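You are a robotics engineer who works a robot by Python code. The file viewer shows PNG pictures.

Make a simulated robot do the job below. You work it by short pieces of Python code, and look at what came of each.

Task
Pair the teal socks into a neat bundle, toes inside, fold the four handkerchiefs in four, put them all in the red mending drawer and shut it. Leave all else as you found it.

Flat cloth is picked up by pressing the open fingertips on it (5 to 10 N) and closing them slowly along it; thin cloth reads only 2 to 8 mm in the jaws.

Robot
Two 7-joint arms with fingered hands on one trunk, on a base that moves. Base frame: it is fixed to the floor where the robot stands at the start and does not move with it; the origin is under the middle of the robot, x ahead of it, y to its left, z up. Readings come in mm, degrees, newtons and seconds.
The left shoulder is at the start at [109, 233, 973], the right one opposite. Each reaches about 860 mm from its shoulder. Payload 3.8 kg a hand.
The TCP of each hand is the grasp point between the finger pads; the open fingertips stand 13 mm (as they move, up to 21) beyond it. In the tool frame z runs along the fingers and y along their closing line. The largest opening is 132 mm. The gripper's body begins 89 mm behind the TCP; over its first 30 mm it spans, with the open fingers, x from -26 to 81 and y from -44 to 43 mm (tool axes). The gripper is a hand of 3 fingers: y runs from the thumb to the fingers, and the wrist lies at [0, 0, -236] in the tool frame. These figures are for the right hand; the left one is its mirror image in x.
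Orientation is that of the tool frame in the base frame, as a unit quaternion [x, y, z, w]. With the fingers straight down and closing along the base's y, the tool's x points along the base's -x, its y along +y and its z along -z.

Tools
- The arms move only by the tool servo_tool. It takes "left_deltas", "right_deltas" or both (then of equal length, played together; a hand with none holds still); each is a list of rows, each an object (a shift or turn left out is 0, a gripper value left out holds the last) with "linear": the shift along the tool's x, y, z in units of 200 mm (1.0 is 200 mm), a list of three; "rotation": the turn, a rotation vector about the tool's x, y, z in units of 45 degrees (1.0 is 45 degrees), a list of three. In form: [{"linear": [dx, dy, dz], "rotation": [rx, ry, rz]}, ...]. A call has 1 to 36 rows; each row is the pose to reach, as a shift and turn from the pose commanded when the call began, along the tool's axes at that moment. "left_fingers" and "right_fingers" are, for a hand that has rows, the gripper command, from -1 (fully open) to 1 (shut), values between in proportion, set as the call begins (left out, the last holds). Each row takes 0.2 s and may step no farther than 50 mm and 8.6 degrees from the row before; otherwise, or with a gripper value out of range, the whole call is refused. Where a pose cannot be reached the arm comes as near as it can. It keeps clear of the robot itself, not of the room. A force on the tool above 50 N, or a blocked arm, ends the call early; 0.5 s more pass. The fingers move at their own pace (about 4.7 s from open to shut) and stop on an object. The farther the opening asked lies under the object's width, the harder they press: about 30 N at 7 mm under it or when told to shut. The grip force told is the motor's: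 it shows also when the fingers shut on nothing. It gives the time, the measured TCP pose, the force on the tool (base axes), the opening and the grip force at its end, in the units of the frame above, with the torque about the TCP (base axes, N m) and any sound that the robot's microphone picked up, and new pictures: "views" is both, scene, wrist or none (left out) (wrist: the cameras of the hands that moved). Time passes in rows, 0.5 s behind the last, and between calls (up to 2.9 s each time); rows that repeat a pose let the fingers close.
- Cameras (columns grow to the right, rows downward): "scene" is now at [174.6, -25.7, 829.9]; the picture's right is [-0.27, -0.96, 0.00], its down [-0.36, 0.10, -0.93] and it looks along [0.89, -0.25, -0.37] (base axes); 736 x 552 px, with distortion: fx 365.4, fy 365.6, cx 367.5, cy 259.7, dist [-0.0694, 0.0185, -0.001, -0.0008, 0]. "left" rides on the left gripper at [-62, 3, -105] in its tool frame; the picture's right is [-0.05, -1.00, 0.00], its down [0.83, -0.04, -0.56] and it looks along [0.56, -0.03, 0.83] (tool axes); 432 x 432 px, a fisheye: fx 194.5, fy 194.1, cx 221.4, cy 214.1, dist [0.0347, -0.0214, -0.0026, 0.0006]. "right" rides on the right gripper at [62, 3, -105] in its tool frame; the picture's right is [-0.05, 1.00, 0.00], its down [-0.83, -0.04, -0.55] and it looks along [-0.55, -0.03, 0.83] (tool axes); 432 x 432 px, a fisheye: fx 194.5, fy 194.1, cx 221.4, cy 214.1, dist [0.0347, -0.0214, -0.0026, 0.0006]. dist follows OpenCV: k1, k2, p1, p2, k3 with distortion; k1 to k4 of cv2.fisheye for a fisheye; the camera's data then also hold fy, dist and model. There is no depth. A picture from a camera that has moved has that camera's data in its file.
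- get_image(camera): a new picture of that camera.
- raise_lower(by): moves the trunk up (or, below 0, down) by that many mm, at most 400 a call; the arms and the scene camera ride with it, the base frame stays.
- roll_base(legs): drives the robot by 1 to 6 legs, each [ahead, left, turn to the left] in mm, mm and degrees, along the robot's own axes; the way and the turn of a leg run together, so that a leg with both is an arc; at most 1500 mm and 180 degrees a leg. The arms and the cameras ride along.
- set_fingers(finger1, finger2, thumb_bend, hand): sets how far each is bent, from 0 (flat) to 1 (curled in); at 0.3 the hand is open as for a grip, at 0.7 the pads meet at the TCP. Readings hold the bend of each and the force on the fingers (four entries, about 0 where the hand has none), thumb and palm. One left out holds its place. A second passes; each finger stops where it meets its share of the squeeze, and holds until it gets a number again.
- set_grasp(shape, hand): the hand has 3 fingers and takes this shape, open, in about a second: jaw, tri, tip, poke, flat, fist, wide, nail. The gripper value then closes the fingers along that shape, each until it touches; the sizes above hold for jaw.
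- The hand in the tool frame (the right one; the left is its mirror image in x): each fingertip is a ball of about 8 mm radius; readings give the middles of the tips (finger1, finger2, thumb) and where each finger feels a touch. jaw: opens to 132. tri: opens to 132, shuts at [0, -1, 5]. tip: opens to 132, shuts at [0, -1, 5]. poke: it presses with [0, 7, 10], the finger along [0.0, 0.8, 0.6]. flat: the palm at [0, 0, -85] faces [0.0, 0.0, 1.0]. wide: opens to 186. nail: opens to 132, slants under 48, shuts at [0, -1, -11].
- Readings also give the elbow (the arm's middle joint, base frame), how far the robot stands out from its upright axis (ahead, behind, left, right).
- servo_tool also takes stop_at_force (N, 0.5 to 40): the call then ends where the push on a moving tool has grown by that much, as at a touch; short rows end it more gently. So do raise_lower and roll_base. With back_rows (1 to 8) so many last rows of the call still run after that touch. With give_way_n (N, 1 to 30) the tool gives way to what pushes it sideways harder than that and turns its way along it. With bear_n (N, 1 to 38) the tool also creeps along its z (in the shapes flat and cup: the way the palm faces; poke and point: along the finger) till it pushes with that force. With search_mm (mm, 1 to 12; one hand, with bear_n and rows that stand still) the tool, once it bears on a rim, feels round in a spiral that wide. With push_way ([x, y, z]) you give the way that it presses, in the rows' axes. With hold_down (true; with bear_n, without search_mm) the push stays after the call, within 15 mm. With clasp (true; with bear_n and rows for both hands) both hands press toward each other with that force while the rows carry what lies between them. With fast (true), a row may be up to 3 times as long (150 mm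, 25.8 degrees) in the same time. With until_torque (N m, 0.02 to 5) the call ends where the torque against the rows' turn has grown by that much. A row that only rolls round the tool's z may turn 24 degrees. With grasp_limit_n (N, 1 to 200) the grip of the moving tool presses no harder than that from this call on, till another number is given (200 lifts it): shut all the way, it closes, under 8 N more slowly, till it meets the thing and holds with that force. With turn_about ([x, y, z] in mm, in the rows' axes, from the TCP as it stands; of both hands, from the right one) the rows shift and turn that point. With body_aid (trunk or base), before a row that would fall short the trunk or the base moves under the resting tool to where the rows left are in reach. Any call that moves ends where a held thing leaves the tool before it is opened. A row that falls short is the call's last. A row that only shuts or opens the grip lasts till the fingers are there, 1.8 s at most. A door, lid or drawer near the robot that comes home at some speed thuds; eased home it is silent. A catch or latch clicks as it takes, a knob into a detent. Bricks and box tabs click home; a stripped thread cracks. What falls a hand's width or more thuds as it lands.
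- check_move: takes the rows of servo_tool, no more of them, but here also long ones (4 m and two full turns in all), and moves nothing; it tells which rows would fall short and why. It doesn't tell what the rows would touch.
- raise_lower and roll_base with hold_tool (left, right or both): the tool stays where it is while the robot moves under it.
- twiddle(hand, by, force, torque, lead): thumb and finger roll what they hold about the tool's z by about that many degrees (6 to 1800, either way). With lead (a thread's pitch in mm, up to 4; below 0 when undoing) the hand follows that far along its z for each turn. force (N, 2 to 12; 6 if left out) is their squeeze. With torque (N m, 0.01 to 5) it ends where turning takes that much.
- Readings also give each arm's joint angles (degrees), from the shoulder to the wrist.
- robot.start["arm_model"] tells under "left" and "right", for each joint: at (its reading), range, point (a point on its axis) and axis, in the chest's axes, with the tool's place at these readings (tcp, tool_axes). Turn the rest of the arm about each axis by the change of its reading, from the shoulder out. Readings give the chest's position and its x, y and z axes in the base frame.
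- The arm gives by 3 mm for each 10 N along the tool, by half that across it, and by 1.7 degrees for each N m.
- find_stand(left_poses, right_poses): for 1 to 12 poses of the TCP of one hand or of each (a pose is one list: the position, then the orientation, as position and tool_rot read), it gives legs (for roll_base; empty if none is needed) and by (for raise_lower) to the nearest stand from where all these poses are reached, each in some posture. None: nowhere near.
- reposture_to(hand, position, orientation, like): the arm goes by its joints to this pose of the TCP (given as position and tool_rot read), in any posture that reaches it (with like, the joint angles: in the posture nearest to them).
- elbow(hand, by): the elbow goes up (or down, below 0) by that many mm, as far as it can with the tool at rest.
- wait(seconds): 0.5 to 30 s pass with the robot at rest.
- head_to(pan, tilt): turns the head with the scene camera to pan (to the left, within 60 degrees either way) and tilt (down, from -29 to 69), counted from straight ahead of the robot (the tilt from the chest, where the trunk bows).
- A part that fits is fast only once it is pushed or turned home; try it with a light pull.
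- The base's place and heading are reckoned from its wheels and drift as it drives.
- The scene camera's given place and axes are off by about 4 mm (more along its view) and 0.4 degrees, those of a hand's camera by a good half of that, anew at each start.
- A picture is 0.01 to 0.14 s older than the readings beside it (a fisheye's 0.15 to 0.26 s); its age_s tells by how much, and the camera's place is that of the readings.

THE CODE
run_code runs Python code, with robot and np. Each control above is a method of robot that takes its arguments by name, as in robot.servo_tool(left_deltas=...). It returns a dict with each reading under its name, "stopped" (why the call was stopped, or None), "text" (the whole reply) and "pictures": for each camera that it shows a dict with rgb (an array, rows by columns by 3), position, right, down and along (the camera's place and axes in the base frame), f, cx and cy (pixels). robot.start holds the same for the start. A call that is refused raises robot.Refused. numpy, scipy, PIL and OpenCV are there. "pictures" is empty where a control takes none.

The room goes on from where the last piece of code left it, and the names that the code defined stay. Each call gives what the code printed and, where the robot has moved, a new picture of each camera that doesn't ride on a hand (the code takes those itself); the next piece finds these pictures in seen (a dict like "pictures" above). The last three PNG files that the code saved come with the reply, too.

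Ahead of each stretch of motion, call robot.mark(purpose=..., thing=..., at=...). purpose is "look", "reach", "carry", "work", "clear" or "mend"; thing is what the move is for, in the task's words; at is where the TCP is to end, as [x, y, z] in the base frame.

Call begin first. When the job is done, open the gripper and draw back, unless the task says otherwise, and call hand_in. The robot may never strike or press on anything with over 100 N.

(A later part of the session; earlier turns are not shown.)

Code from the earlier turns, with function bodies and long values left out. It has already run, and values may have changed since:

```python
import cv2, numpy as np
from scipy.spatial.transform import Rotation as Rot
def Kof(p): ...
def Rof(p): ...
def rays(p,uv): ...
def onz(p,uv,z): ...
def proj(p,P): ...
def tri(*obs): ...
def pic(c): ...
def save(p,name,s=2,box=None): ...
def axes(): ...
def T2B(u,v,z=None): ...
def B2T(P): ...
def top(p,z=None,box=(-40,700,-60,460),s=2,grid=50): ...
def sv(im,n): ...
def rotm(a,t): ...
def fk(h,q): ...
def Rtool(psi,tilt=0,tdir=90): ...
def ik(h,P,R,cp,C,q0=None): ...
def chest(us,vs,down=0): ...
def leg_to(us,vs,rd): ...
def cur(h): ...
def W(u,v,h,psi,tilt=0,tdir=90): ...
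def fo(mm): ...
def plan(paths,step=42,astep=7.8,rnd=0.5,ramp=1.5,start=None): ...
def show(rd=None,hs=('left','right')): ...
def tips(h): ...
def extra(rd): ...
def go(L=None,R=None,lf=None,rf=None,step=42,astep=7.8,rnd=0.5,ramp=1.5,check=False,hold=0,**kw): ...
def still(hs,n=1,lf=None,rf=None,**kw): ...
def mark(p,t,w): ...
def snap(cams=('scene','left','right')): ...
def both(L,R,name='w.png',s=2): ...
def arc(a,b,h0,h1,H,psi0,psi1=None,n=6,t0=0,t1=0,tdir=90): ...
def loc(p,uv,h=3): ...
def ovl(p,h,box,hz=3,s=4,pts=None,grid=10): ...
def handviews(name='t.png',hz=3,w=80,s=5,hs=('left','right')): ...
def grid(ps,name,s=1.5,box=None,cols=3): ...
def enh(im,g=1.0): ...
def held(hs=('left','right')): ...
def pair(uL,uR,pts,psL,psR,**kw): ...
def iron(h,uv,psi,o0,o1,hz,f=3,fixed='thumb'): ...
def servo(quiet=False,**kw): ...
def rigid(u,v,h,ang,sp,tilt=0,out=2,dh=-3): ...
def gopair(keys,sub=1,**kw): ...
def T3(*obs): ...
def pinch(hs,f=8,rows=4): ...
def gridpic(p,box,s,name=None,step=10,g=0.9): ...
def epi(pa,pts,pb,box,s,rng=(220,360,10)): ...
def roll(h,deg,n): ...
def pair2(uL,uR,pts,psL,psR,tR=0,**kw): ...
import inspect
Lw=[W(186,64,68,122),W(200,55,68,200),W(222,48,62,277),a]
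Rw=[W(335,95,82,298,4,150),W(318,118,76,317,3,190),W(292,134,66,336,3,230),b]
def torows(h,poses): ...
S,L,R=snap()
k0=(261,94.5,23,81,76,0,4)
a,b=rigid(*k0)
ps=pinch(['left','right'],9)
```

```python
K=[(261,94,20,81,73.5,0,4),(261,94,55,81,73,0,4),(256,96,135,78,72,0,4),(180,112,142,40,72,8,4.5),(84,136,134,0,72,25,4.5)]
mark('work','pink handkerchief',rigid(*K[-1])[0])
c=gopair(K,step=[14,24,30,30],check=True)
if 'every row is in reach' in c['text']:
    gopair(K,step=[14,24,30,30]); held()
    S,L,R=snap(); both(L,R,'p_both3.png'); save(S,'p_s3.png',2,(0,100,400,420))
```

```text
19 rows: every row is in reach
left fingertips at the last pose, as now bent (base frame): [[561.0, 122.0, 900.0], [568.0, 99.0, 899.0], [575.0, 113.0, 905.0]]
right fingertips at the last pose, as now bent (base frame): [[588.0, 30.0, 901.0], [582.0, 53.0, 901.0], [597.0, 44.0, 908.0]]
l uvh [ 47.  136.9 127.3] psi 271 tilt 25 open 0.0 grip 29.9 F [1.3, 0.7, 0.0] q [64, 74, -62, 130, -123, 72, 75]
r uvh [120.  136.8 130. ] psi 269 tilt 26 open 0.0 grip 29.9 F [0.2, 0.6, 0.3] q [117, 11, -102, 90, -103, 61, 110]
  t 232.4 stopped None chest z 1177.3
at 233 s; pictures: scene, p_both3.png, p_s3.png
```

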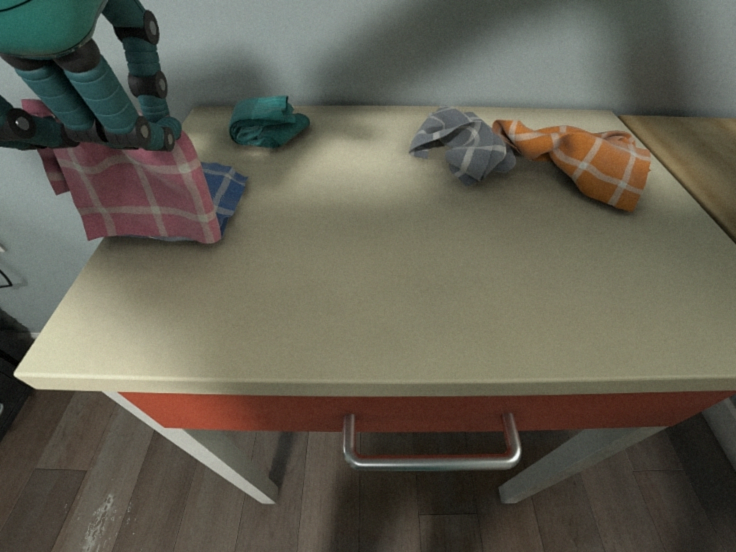

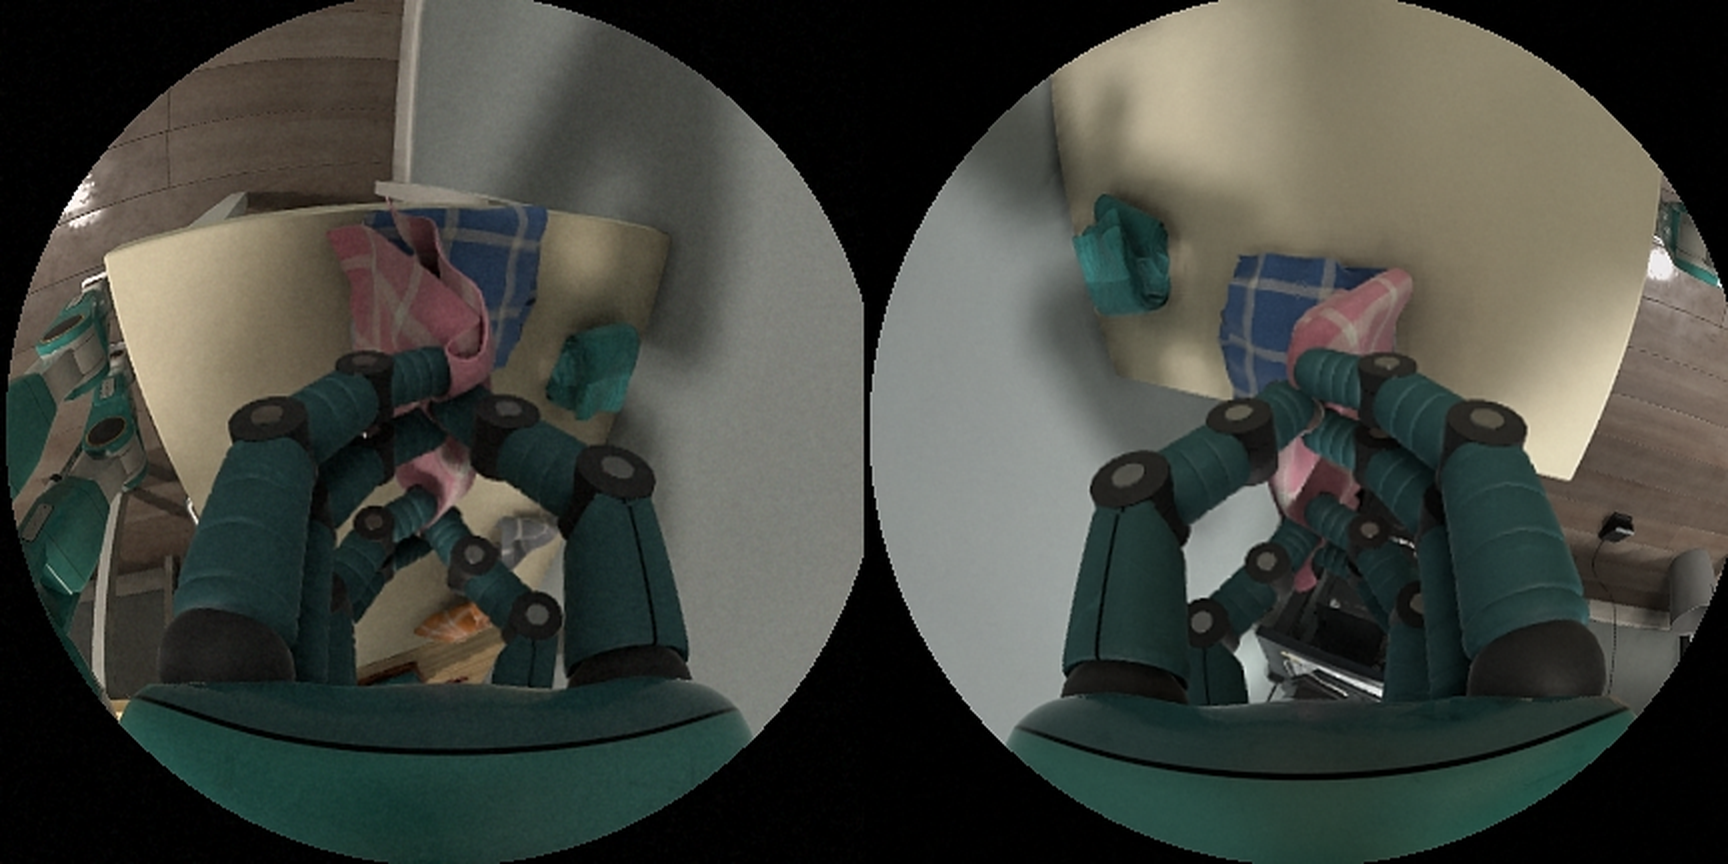

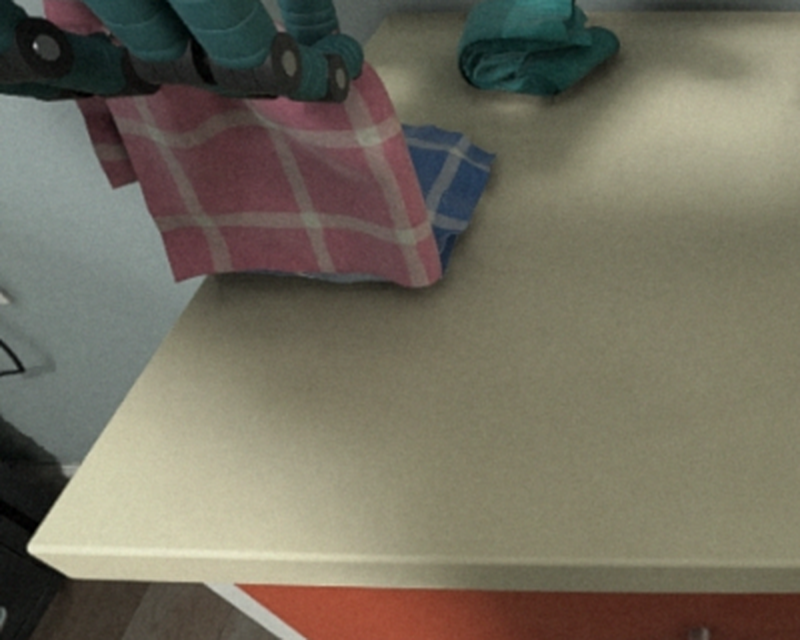

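```python
print(T3((S,(88,239)),(L,(164.5,114.5))))
print(T3((S,(219,241)),(R,(273,136))))
print(T3((S,(57,194)),(L,(195,101))))
gridpic(L,(140,70,290,220),6,'p_l.png')
```

```text
(array([  7.6, 122.3,  20.2]), [0.7, 0.7])
(array([129.3, 130.6,   8.3]), [2.7, 2.7])
(array([ -8.4, 140.5,  59.1]), [1.2, 1.2])
at 233 s; pictures: p_l.png
```

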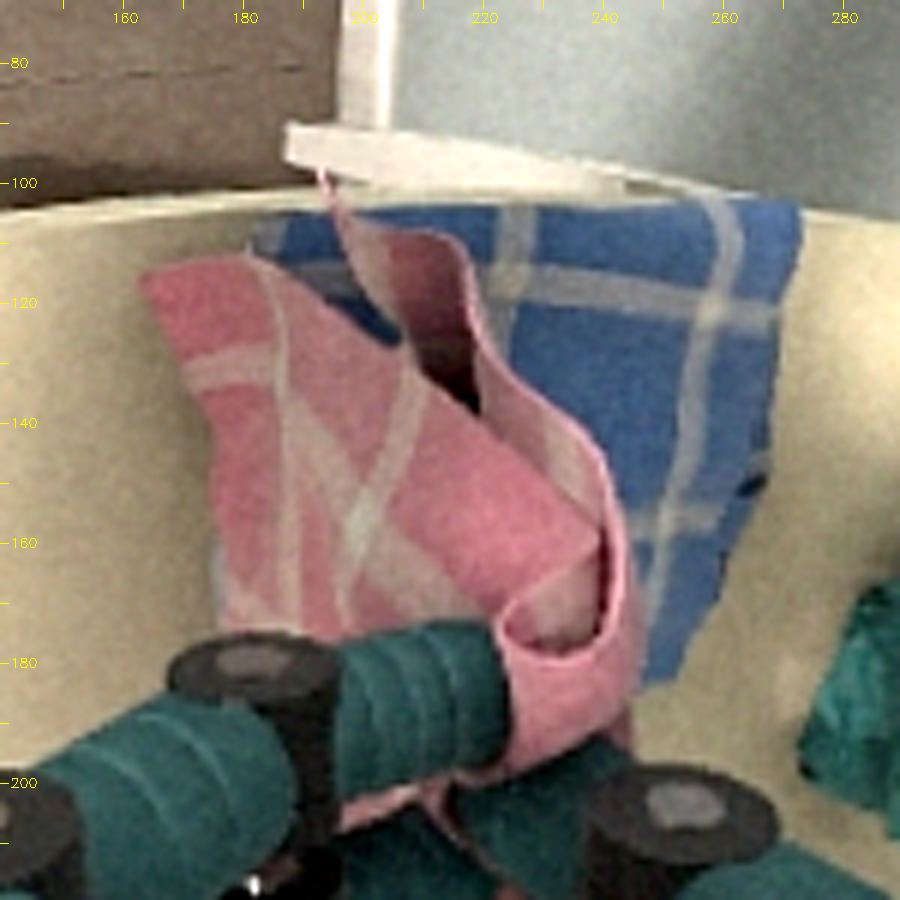

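```python
K=[(84,136,133,0,72,25,4.5),(89,114,104,0,72,25,4.5),(90,56,46,0,72,27,4.5),(90,28,25,0,72,28,4.5)]
mark('work','pink handkerchief',rigid(*K[-1])[0])
c=gopair(K,step=[20,22,15],check=True)
if 'every row is in reach' in c['text']:
    gopair(K,step=[20,22,15])
    S,L,R=snap(); both(L,R,'p_both4.png'); save(S,'p_s4.png',2,(0,100,400,420))
```

```text
10 rows: every row is in reach
left fingertips at the last pose, as now bent (base frame): [[459.0, 85.0, 795.0], [465.0, 62.0, 794.0], [471.0, 76.0, 800.0]]
right fingertips at the last pose, as now bent (base frame): [[485.0, -5.0, 798.0], [480.0, 18.0, 797.0], [491.0, 8.0, 804.0]]
l uvh [54.7 26.9 21.9] psi 271 tilt 28 open 0.0 grip 29.9 F [1.3, 0.8, -0.4] q [43, 70, -72, 142, -159, 75, 91]
r uvh [126.3  27.4  25.3] psi 269 tilt 28 open 0.0 grip 30.2 F [-0.1, 0.7, 0.3] q [111, -2, -110, 100, -121, 65, 139]
  t 235.4 stopped None chest z 1177.5
at 236 s; pictures: scene, p_both4.png, p_s4.png
```

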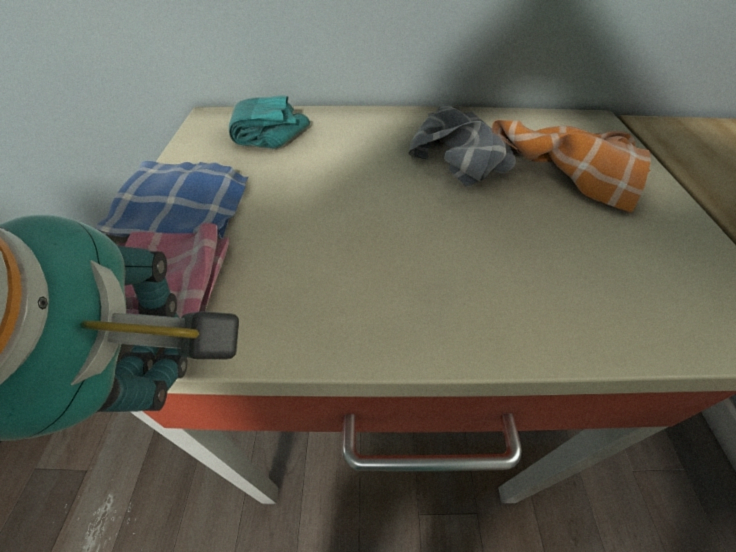

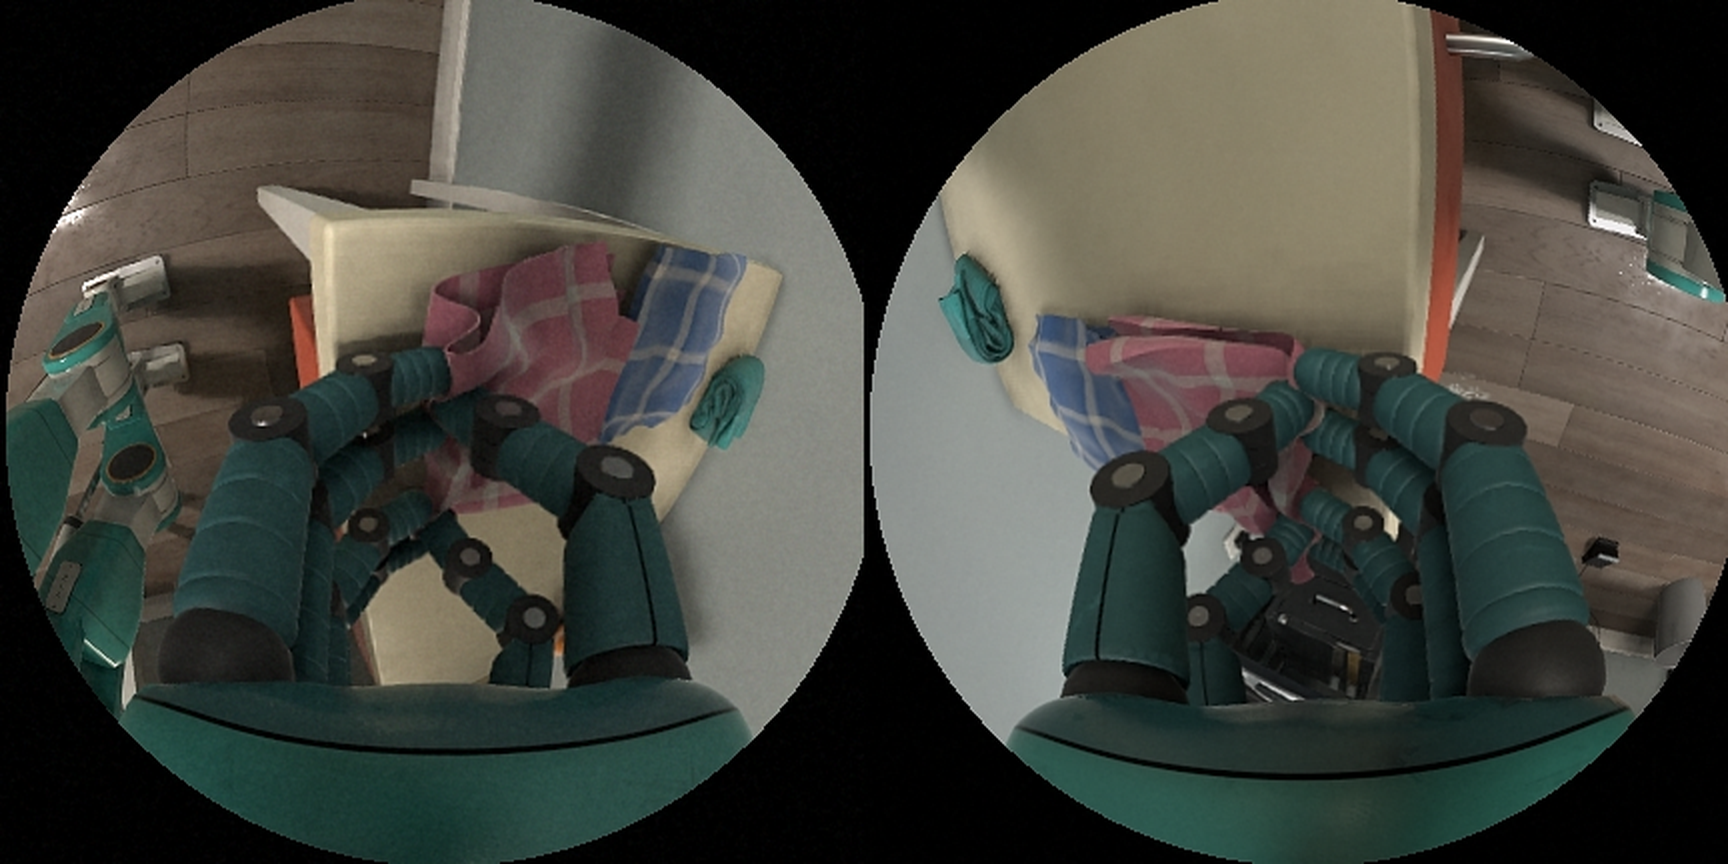

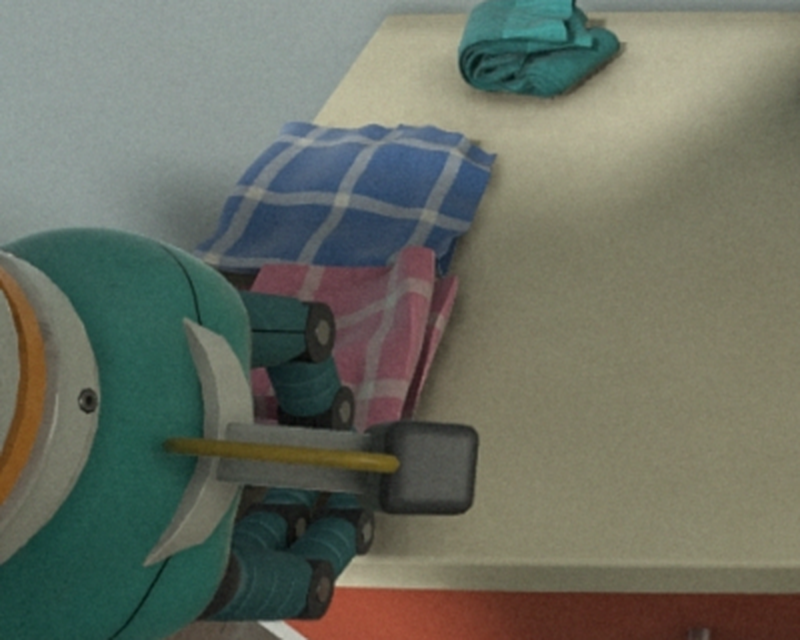

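```python
ims=[pic('scene') for _ in range(6)]
Sa=dict(ims[0]); Sa['rgb']=np.mean([p['rgb'] for p in ims],0).astype(np.uint8)
gridpic(Sa,(395,90,665,225),5,'og.png')
sv(ovl(Sa,None,(290,670,150,450),6,3),'og_top.png')
```

```text
at 239 s; pictures: og.png, og_top.png
```

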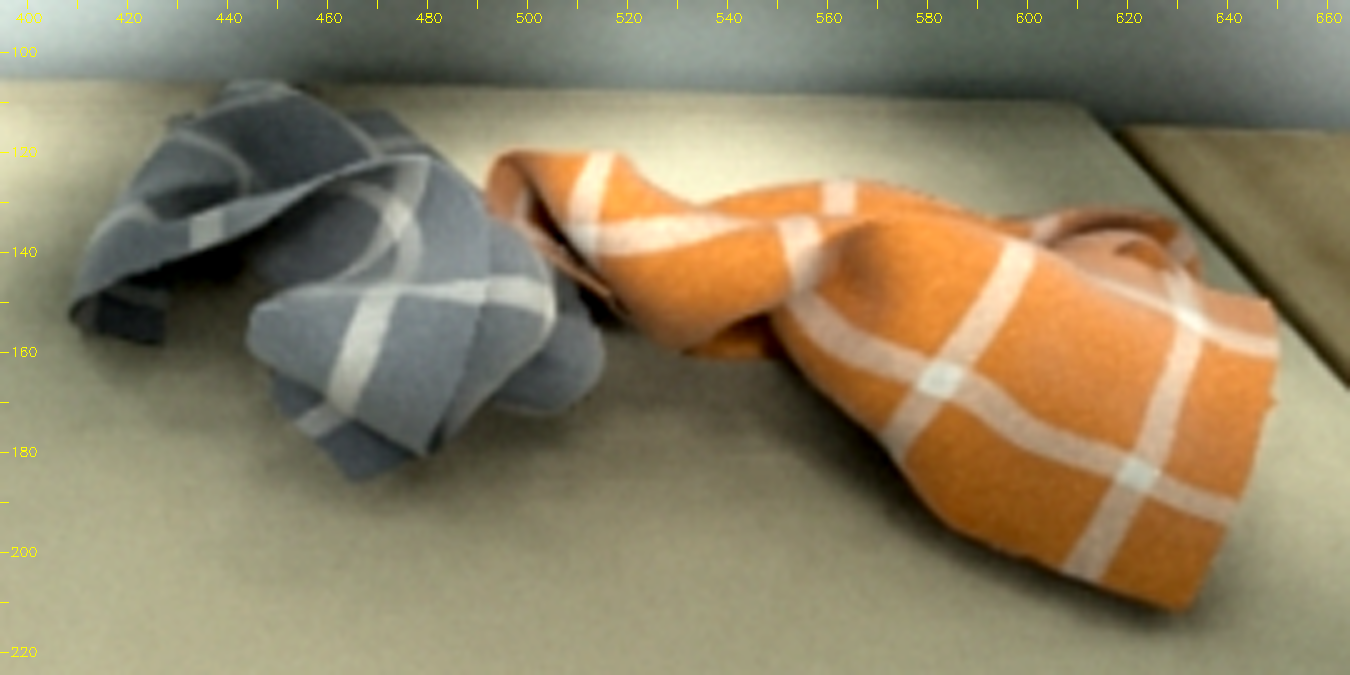

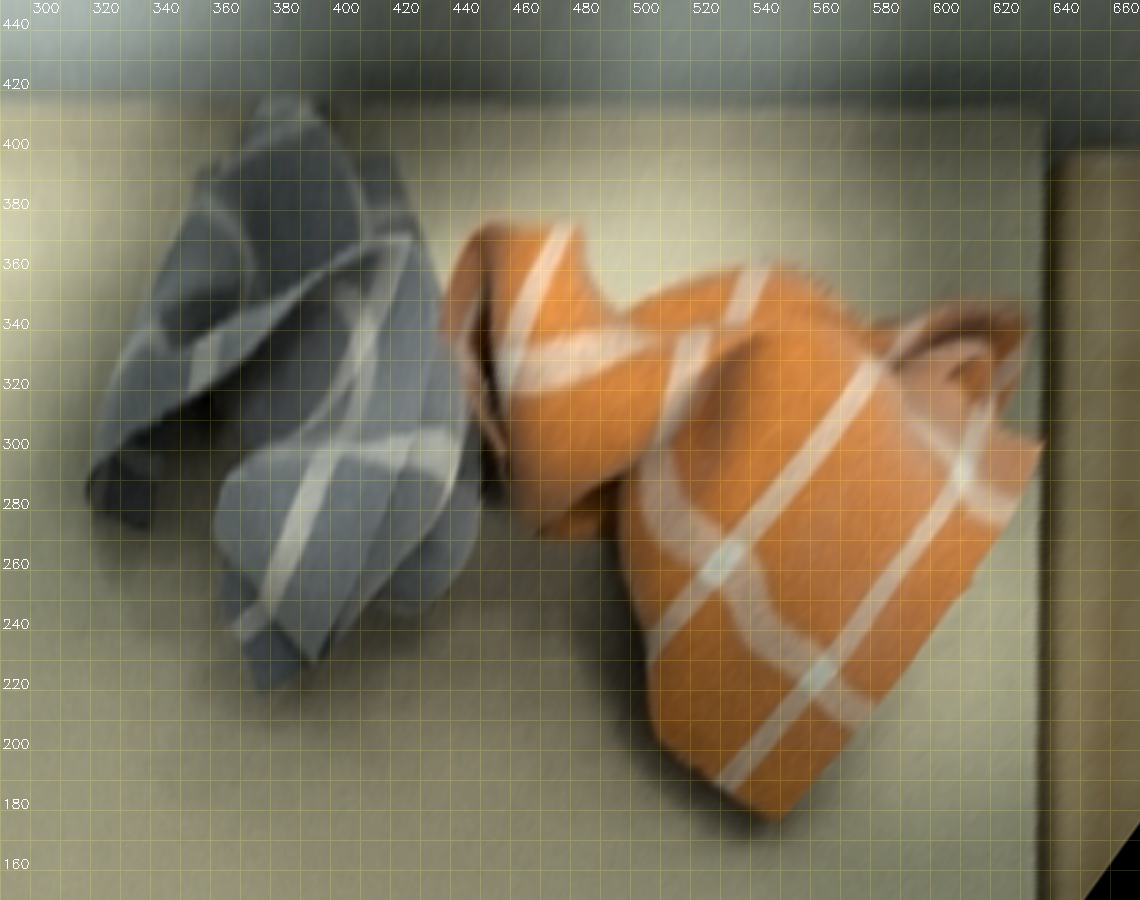

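```python
mark('clear','pink handkerchief',rigid(90,2,60,0,76,26,4)[0])
gopair([K[-1],(90,20,31,0,72,28,4.5)],lf=28,rf=30,step=3,ramp=1,quiet=True)
a,b=rigid(90,2,62,0,76,26,4)
Lw=[a,W(60,0,120,268,22,60),W(70,20,170,263,25,30),W(80,40,200,258,30,10)]
Rw=[b,W(200,30,115,272,18,100),W(420,130,115,278,5,100),W(547,206,62,282)]
c=go(L=Lw,R=Rw,step=[18,40,44,42],check=True)
if 'every row is in reach' in c['text']:
    mark('reach','orange handkerchief',Rw[-1])
    go(L=Lw,R=Rw,step=[18,40,44,42])
    S,L,R=snap(); both(L,R,'o_both1.png'); sv(ovl(R,'right',(450,650,130,330),5,5),'o_r1.png'); sv(ovl(S,None,(-20,220,-10,280),5,3),'o_s1.png')
```

```text
16 rows: left hand would fall short: row 2, 3, 4, 5, 6, 7, 8, 9, 10, 11, 12, 13 (row 2: joint 4, 5 at its end (1 is at the shoulder); short by 13.0 mm and 1.0 degrees; another posture of the arm reaches the last pose; with body_aid the robot looks for a place from which the rows are in reach)
left fingertips at the last pose, as now bent (base frame): [[462.0, 59.0, 963.0], [463.0, 38.0, 975.0], [506.0, 54.0, 978.0]]
right fingertips at the last pose, as now bent (base frame): [[753.0, -373.0, 835.0], [742.0, -351.0, 835.0], [790.0, -340.0, 836.0]]
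at 241 s; pictures: scene
```

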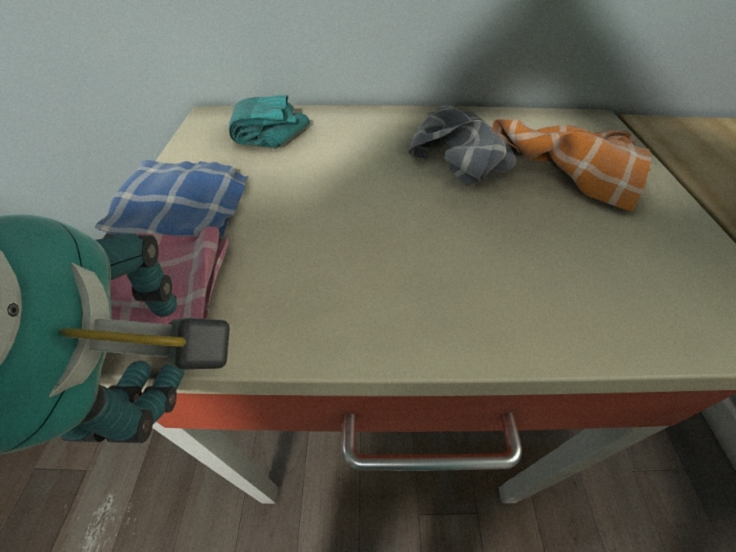

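```python
a,b=rigid(90,13,60,0,76,24,4)
Lw=[a,W(55,35,110,268,16,70),W(75,70,160,262,22,10),W(100,100,195,256,42,-12)]
Rw=[b,W(200,35,115,272,16,100),W(420,130,115,278,5,100),W(547,206,62,282)]
c=go(L=Lw,R=Rw,step=[16,40,44,42],check=True)
if 'every row is in reach' in c['text']:
    mark('reach','orange handkerchief',Rw[-1])
    go(L=Lw,R=Rw,step=[16,40,44,42])
    S,L,R=snap(); both(L,R,'o_both1.png'); sv(ovl(R,'right',(450,650,130,330),5,5),'o_r1.png'); sv(ovl(S,None,(-20,220,-10,280),5,3),'o_s1.png')
```

```text
15 rows: left hand would fall short: row 2, 3 (row 2: joint 4, 5 at its end (1 is at the shoulder); short by 7.0 mm and 1.0 degrees; another posture of the arm reaches the last pose; with body_aid the robot looks for a place from which the rows are in reach)
left fingertips at the last pose, as now bent (base frame): [[523.0, 55.0, 960.0], [525.0, 37.0, 976.0], [570.0, 49.0, 970.0]]
right fingertips at the last pose, as now bent (base frame): [[753.0, -373.0, 835.0], [742.0, -351.0, 835.0], [790.0, -340.0, 836.0]]
at 241 s; pictures: scene
```

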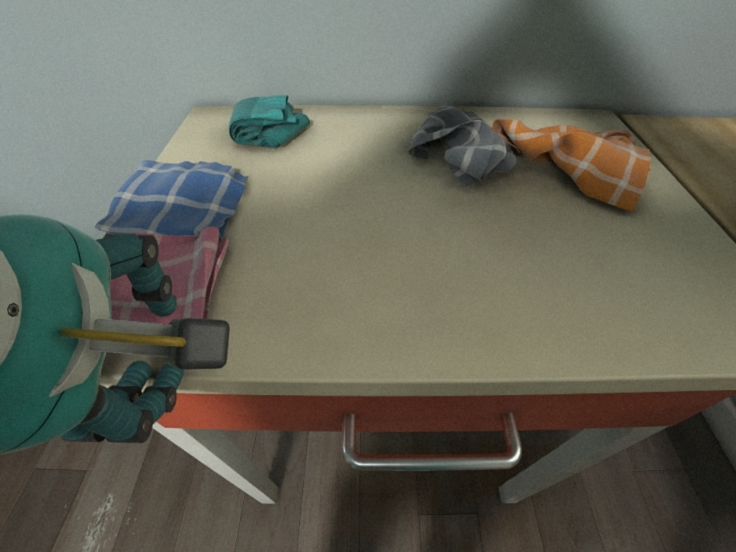

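```python
a,b=rigid(90,18,58,0,76,18,4)
Lw=[a,W(55,40,110,268,10,60),W(75,72,160,262,20,5),W(100,100,195,256,42,-12)]
Rw=[b,W(200,35,115,272,12,100),W(420,130,115,278,4,100),W(547,206,62,282)]
c=go(L=Lw,R=Rw,step=[16,40,44,42],check=True)
if 'every row is in reach' in c['text']:
    mark('reach','orange handkerchief',Rw[-1])
    go(L=Lw,R=Rw,step=[16,40,44,42])
    S,L,R=snap(); both(L,R,'o_both1.png'); sv(ovl(R,'right',(450,650,130,330),5,5),'o_r1.png'); sv(ovl(S,None,(-20,220,-10,280),5,3),'o_s1.png')
```

```text
15 rows: every row is in reach
left fingertips at the last pose, as now bent (base frame): [[523.0, 55.0, 960.0], [525.0, 37.0, 976.0], [570.0, 49.0, 970.0]]
right fingertips at the last pose, as now bent (base frame): [[753.0, -373.0, 835.0], [742.0, -351.0, 835.0], [790.0, -340.0, 836.0]]
l uvh [100.3  99.5 195. ] psi 257 tilt 42 open 29.0 grip 0.0 F [0.8, 0.8, -0.5] q [43, 56, -18, 107, -75, 90, 33]
r uvh [547.3 203.8  61.9] psi 282 tilt 0 open 30.7 grip 0.1 F [-0.3, 0.3, 0.5] q [97, 61, -110, 88, -77, 57, 29]
  t 244.4 stopped None chest z 1177.1
at 244 s; pictures: scene, o_both1.png, o_r1.png, o_s1.png
```

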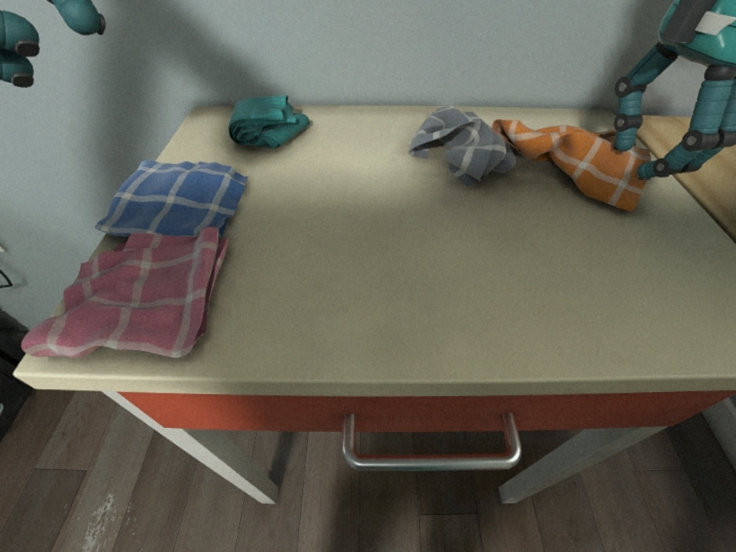

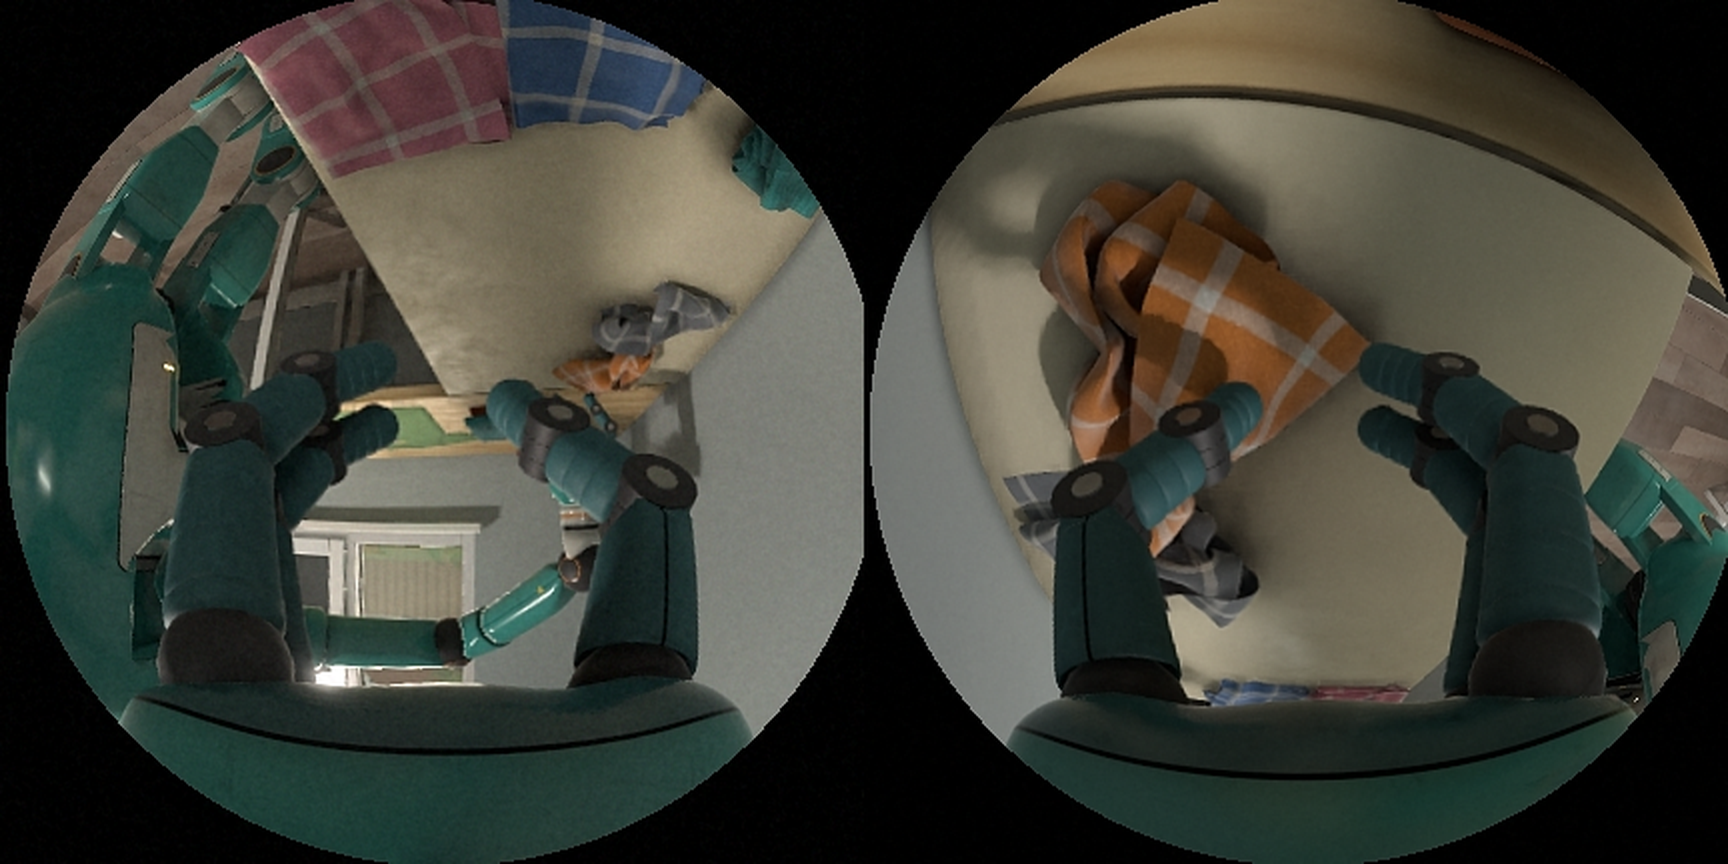

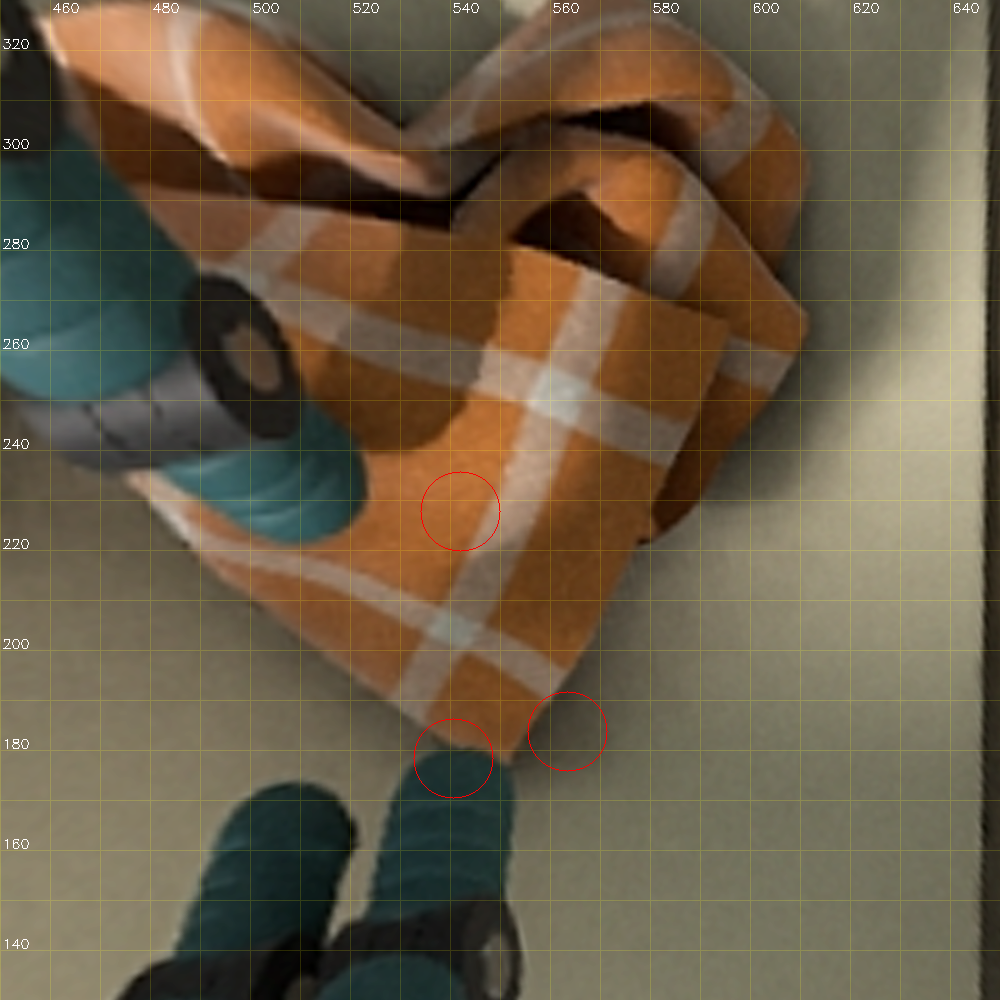

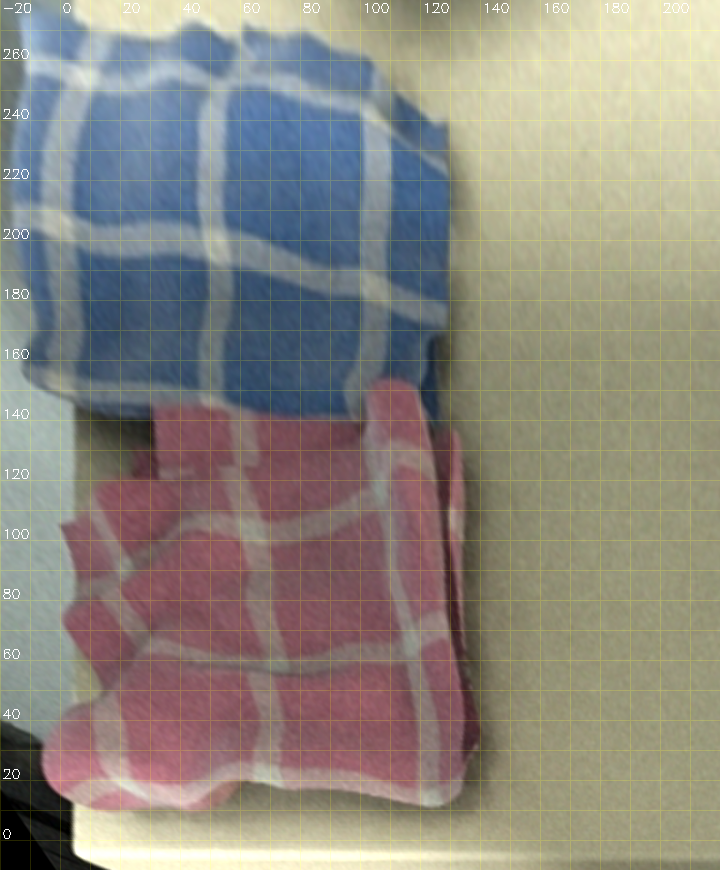

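```python
gridpic(R,(80,80,270,280),6,'o_rz.png',g=0.7)
for n,s_,r_ in (('near tip',(632,211),(251.5,172.5)),('far corner',(648,150),(157,109)),('cross1',(622,185),(222,178)),('cross2',(632,153),(172,149)),('lower fold',(650,170),(205,133))):
    print(n,T3((Sa,s_),(R,r_)))
```

```text
near tip (array([550.7, 178.1,   5.9]), [0.4, 0.4])
far corner (array([597.3, 256.7,  32.2]), [0.2, 0.2])
cross1 (array([546.1, 204.7,  19.5]), [0.5, 0.5])
cross2 (array([569.7, 244. ,  35.1]), [0.8, 0.8])
lower fold (array([582.9, 222.1,  28. ]), [0.0, 0.0])
at 244 s; pictures: o_rz.png
```

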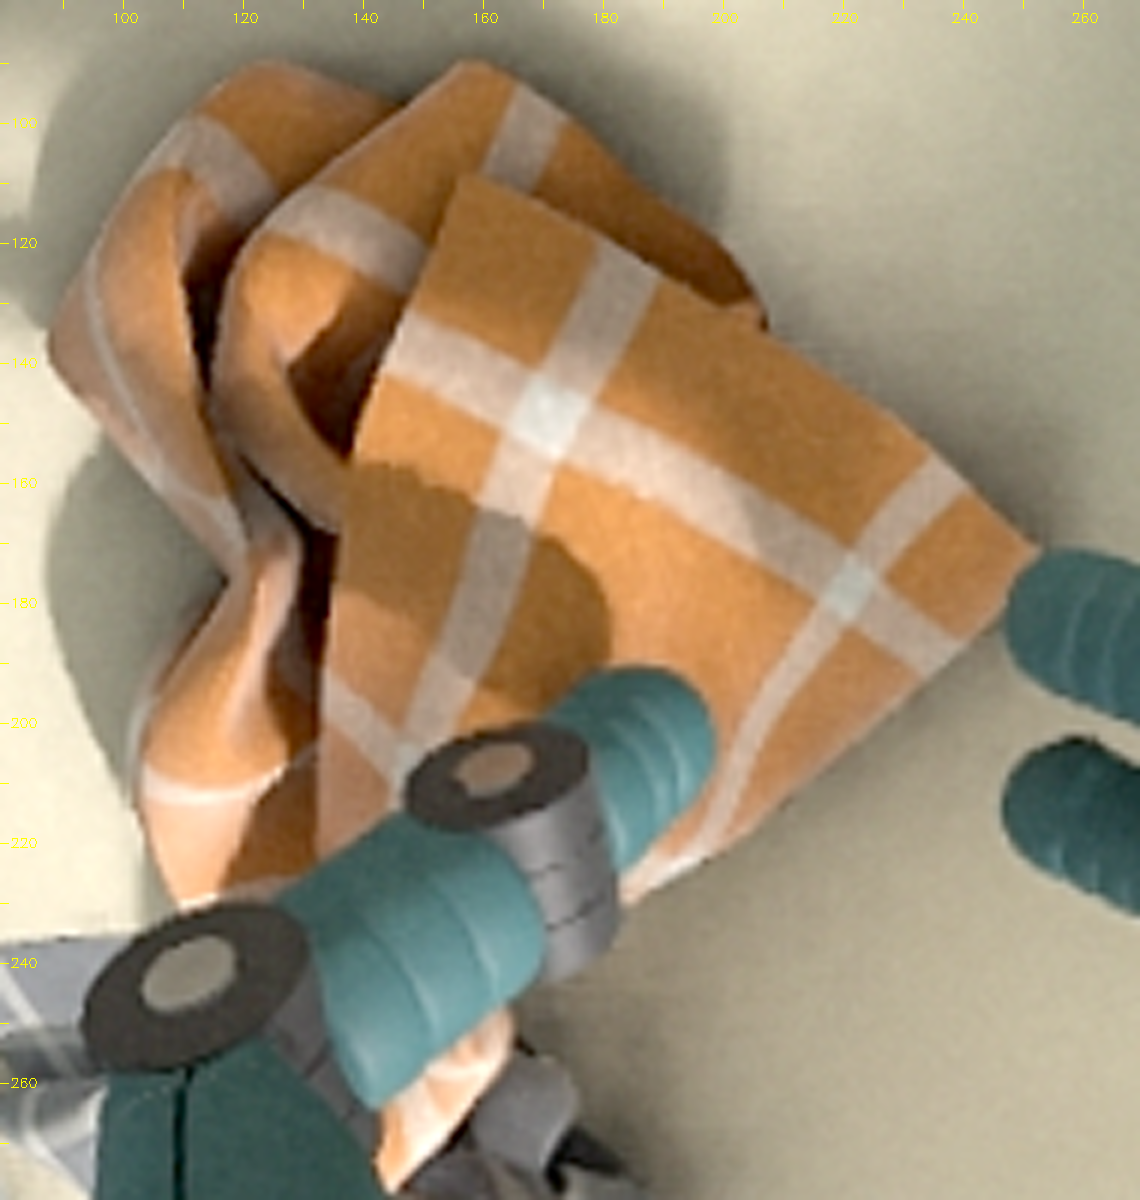

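```python
R_o1=R; S_o1=Sa
def back(w,d): return (w[0]-w[1][:,2]*d,w[1])
def Wt(u,v,h,psi,tilt,tdir):
    """waypoint with the middle of the fingertips at u,v,h"""
    return back(W(u,v,h,psi,tilt,tdir),5)
for td,tl in ((195,50),(185,50),(175,50),(185,58)):
    g=Wt(579,250,34,td,tl,td)
    c=go(R=[W(590,215,80,240,22,td),back(g,42),g],check=True)
```

```text
16 rows: right hand would fall short: row 12, 13, 14, 15, 16 (row 12: the arm is stretched; short by 8.0 mm and 7.0 degrees; the last pose is in reach with the trunk moved by -150.0 mm; with body_aid the robot looks for a place from which the rows are in reach)
right fingertips at the last pose, as now bent (base frame): [[804.0, -363.0, 830.0], [824.0, -350.0, 830.0], [830.0, -383.0, 794.0]]
17 rows: right hand would fall short: row 14, 15, 16, 17 (row 14: the arm is stretched; short by 6.0 mm and 6.0 degrees; the last pose is in reach with the trunk moved by -100.0 mm; with body_aid the robot looks for a place from which the rows are in reach)
right fingertips at the last pose, as now bent (base frame): [[805.0, -360.0, 830.0], [827.0, -351.0, 830.0], [827.0, -384.0, 794.0]]
18 rows: every row is in reach
right fingertips at the last pose, as now bent (base frame): [[807.0, -357.0, 830.0], [830.0, -352.0, 830.0], [824.0, -385.0, 794.0]]
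17 rows: right hand would fall short: row 13, 14, 15, 16, 17 (row 13: the arm is stretched; short by 9.0 mm and 9.0 degrees; the last pose is in reach with the trunk moved by -100.0 mm; with body_aid the robot looks for a place from which the rows are in reach)
right fingertips at the last pose, as now bent (base frame): [[806.0, -362.0, 832.0], [828.0, -354.0, 832.0], [826.0, -382.0, 792.0]]
at 244 s; pictures: scene
```

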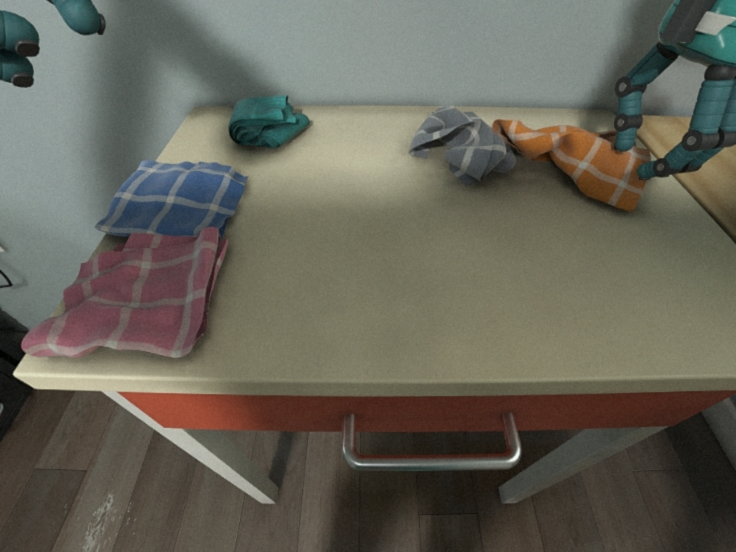

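```python
g=Wt(580,250,34,352,50,172)
Rw=[W(588,222,80,322,24,172),back(g,42)]
c=go(R=Rw+[g],check=True)
if 'every row is in reach' in c['text']:
    mark('reach','orange handkerchief',g)
    go(R=Rw,step=30)
    S,L,R=snap(); gridpic(R,(90,90,350,330),4,'o_r2.png',g=0.7); gridpic(S,(540,70,736,230),5,'o_s2.png')
    print(np.round(tips('right'),1))
```

```text
14 rows: every row is in reach
right fingertips at the last pose, as now bent (base frame): [[836.0, -383.0, 794.0], [812.0, -387.0, 794.0], [820.0, -356.0, 831.0]]
r uvh [616.3 245.1  64.1] psi 352 tilt 50 open 30.7 grip 0.0 F [-0.2, 1.1, 0.7] q [63, 60, -70, 41, -33, 76, -107]
  t 247.5 stopped None chest z 1177.1
[[629.1 255.4  43.7]
 [626.3 232.1  43. ]
 [597.4 247.4  80.1]]
at 247 s; pictures: scene, o_r2.png, o_s2.png
```

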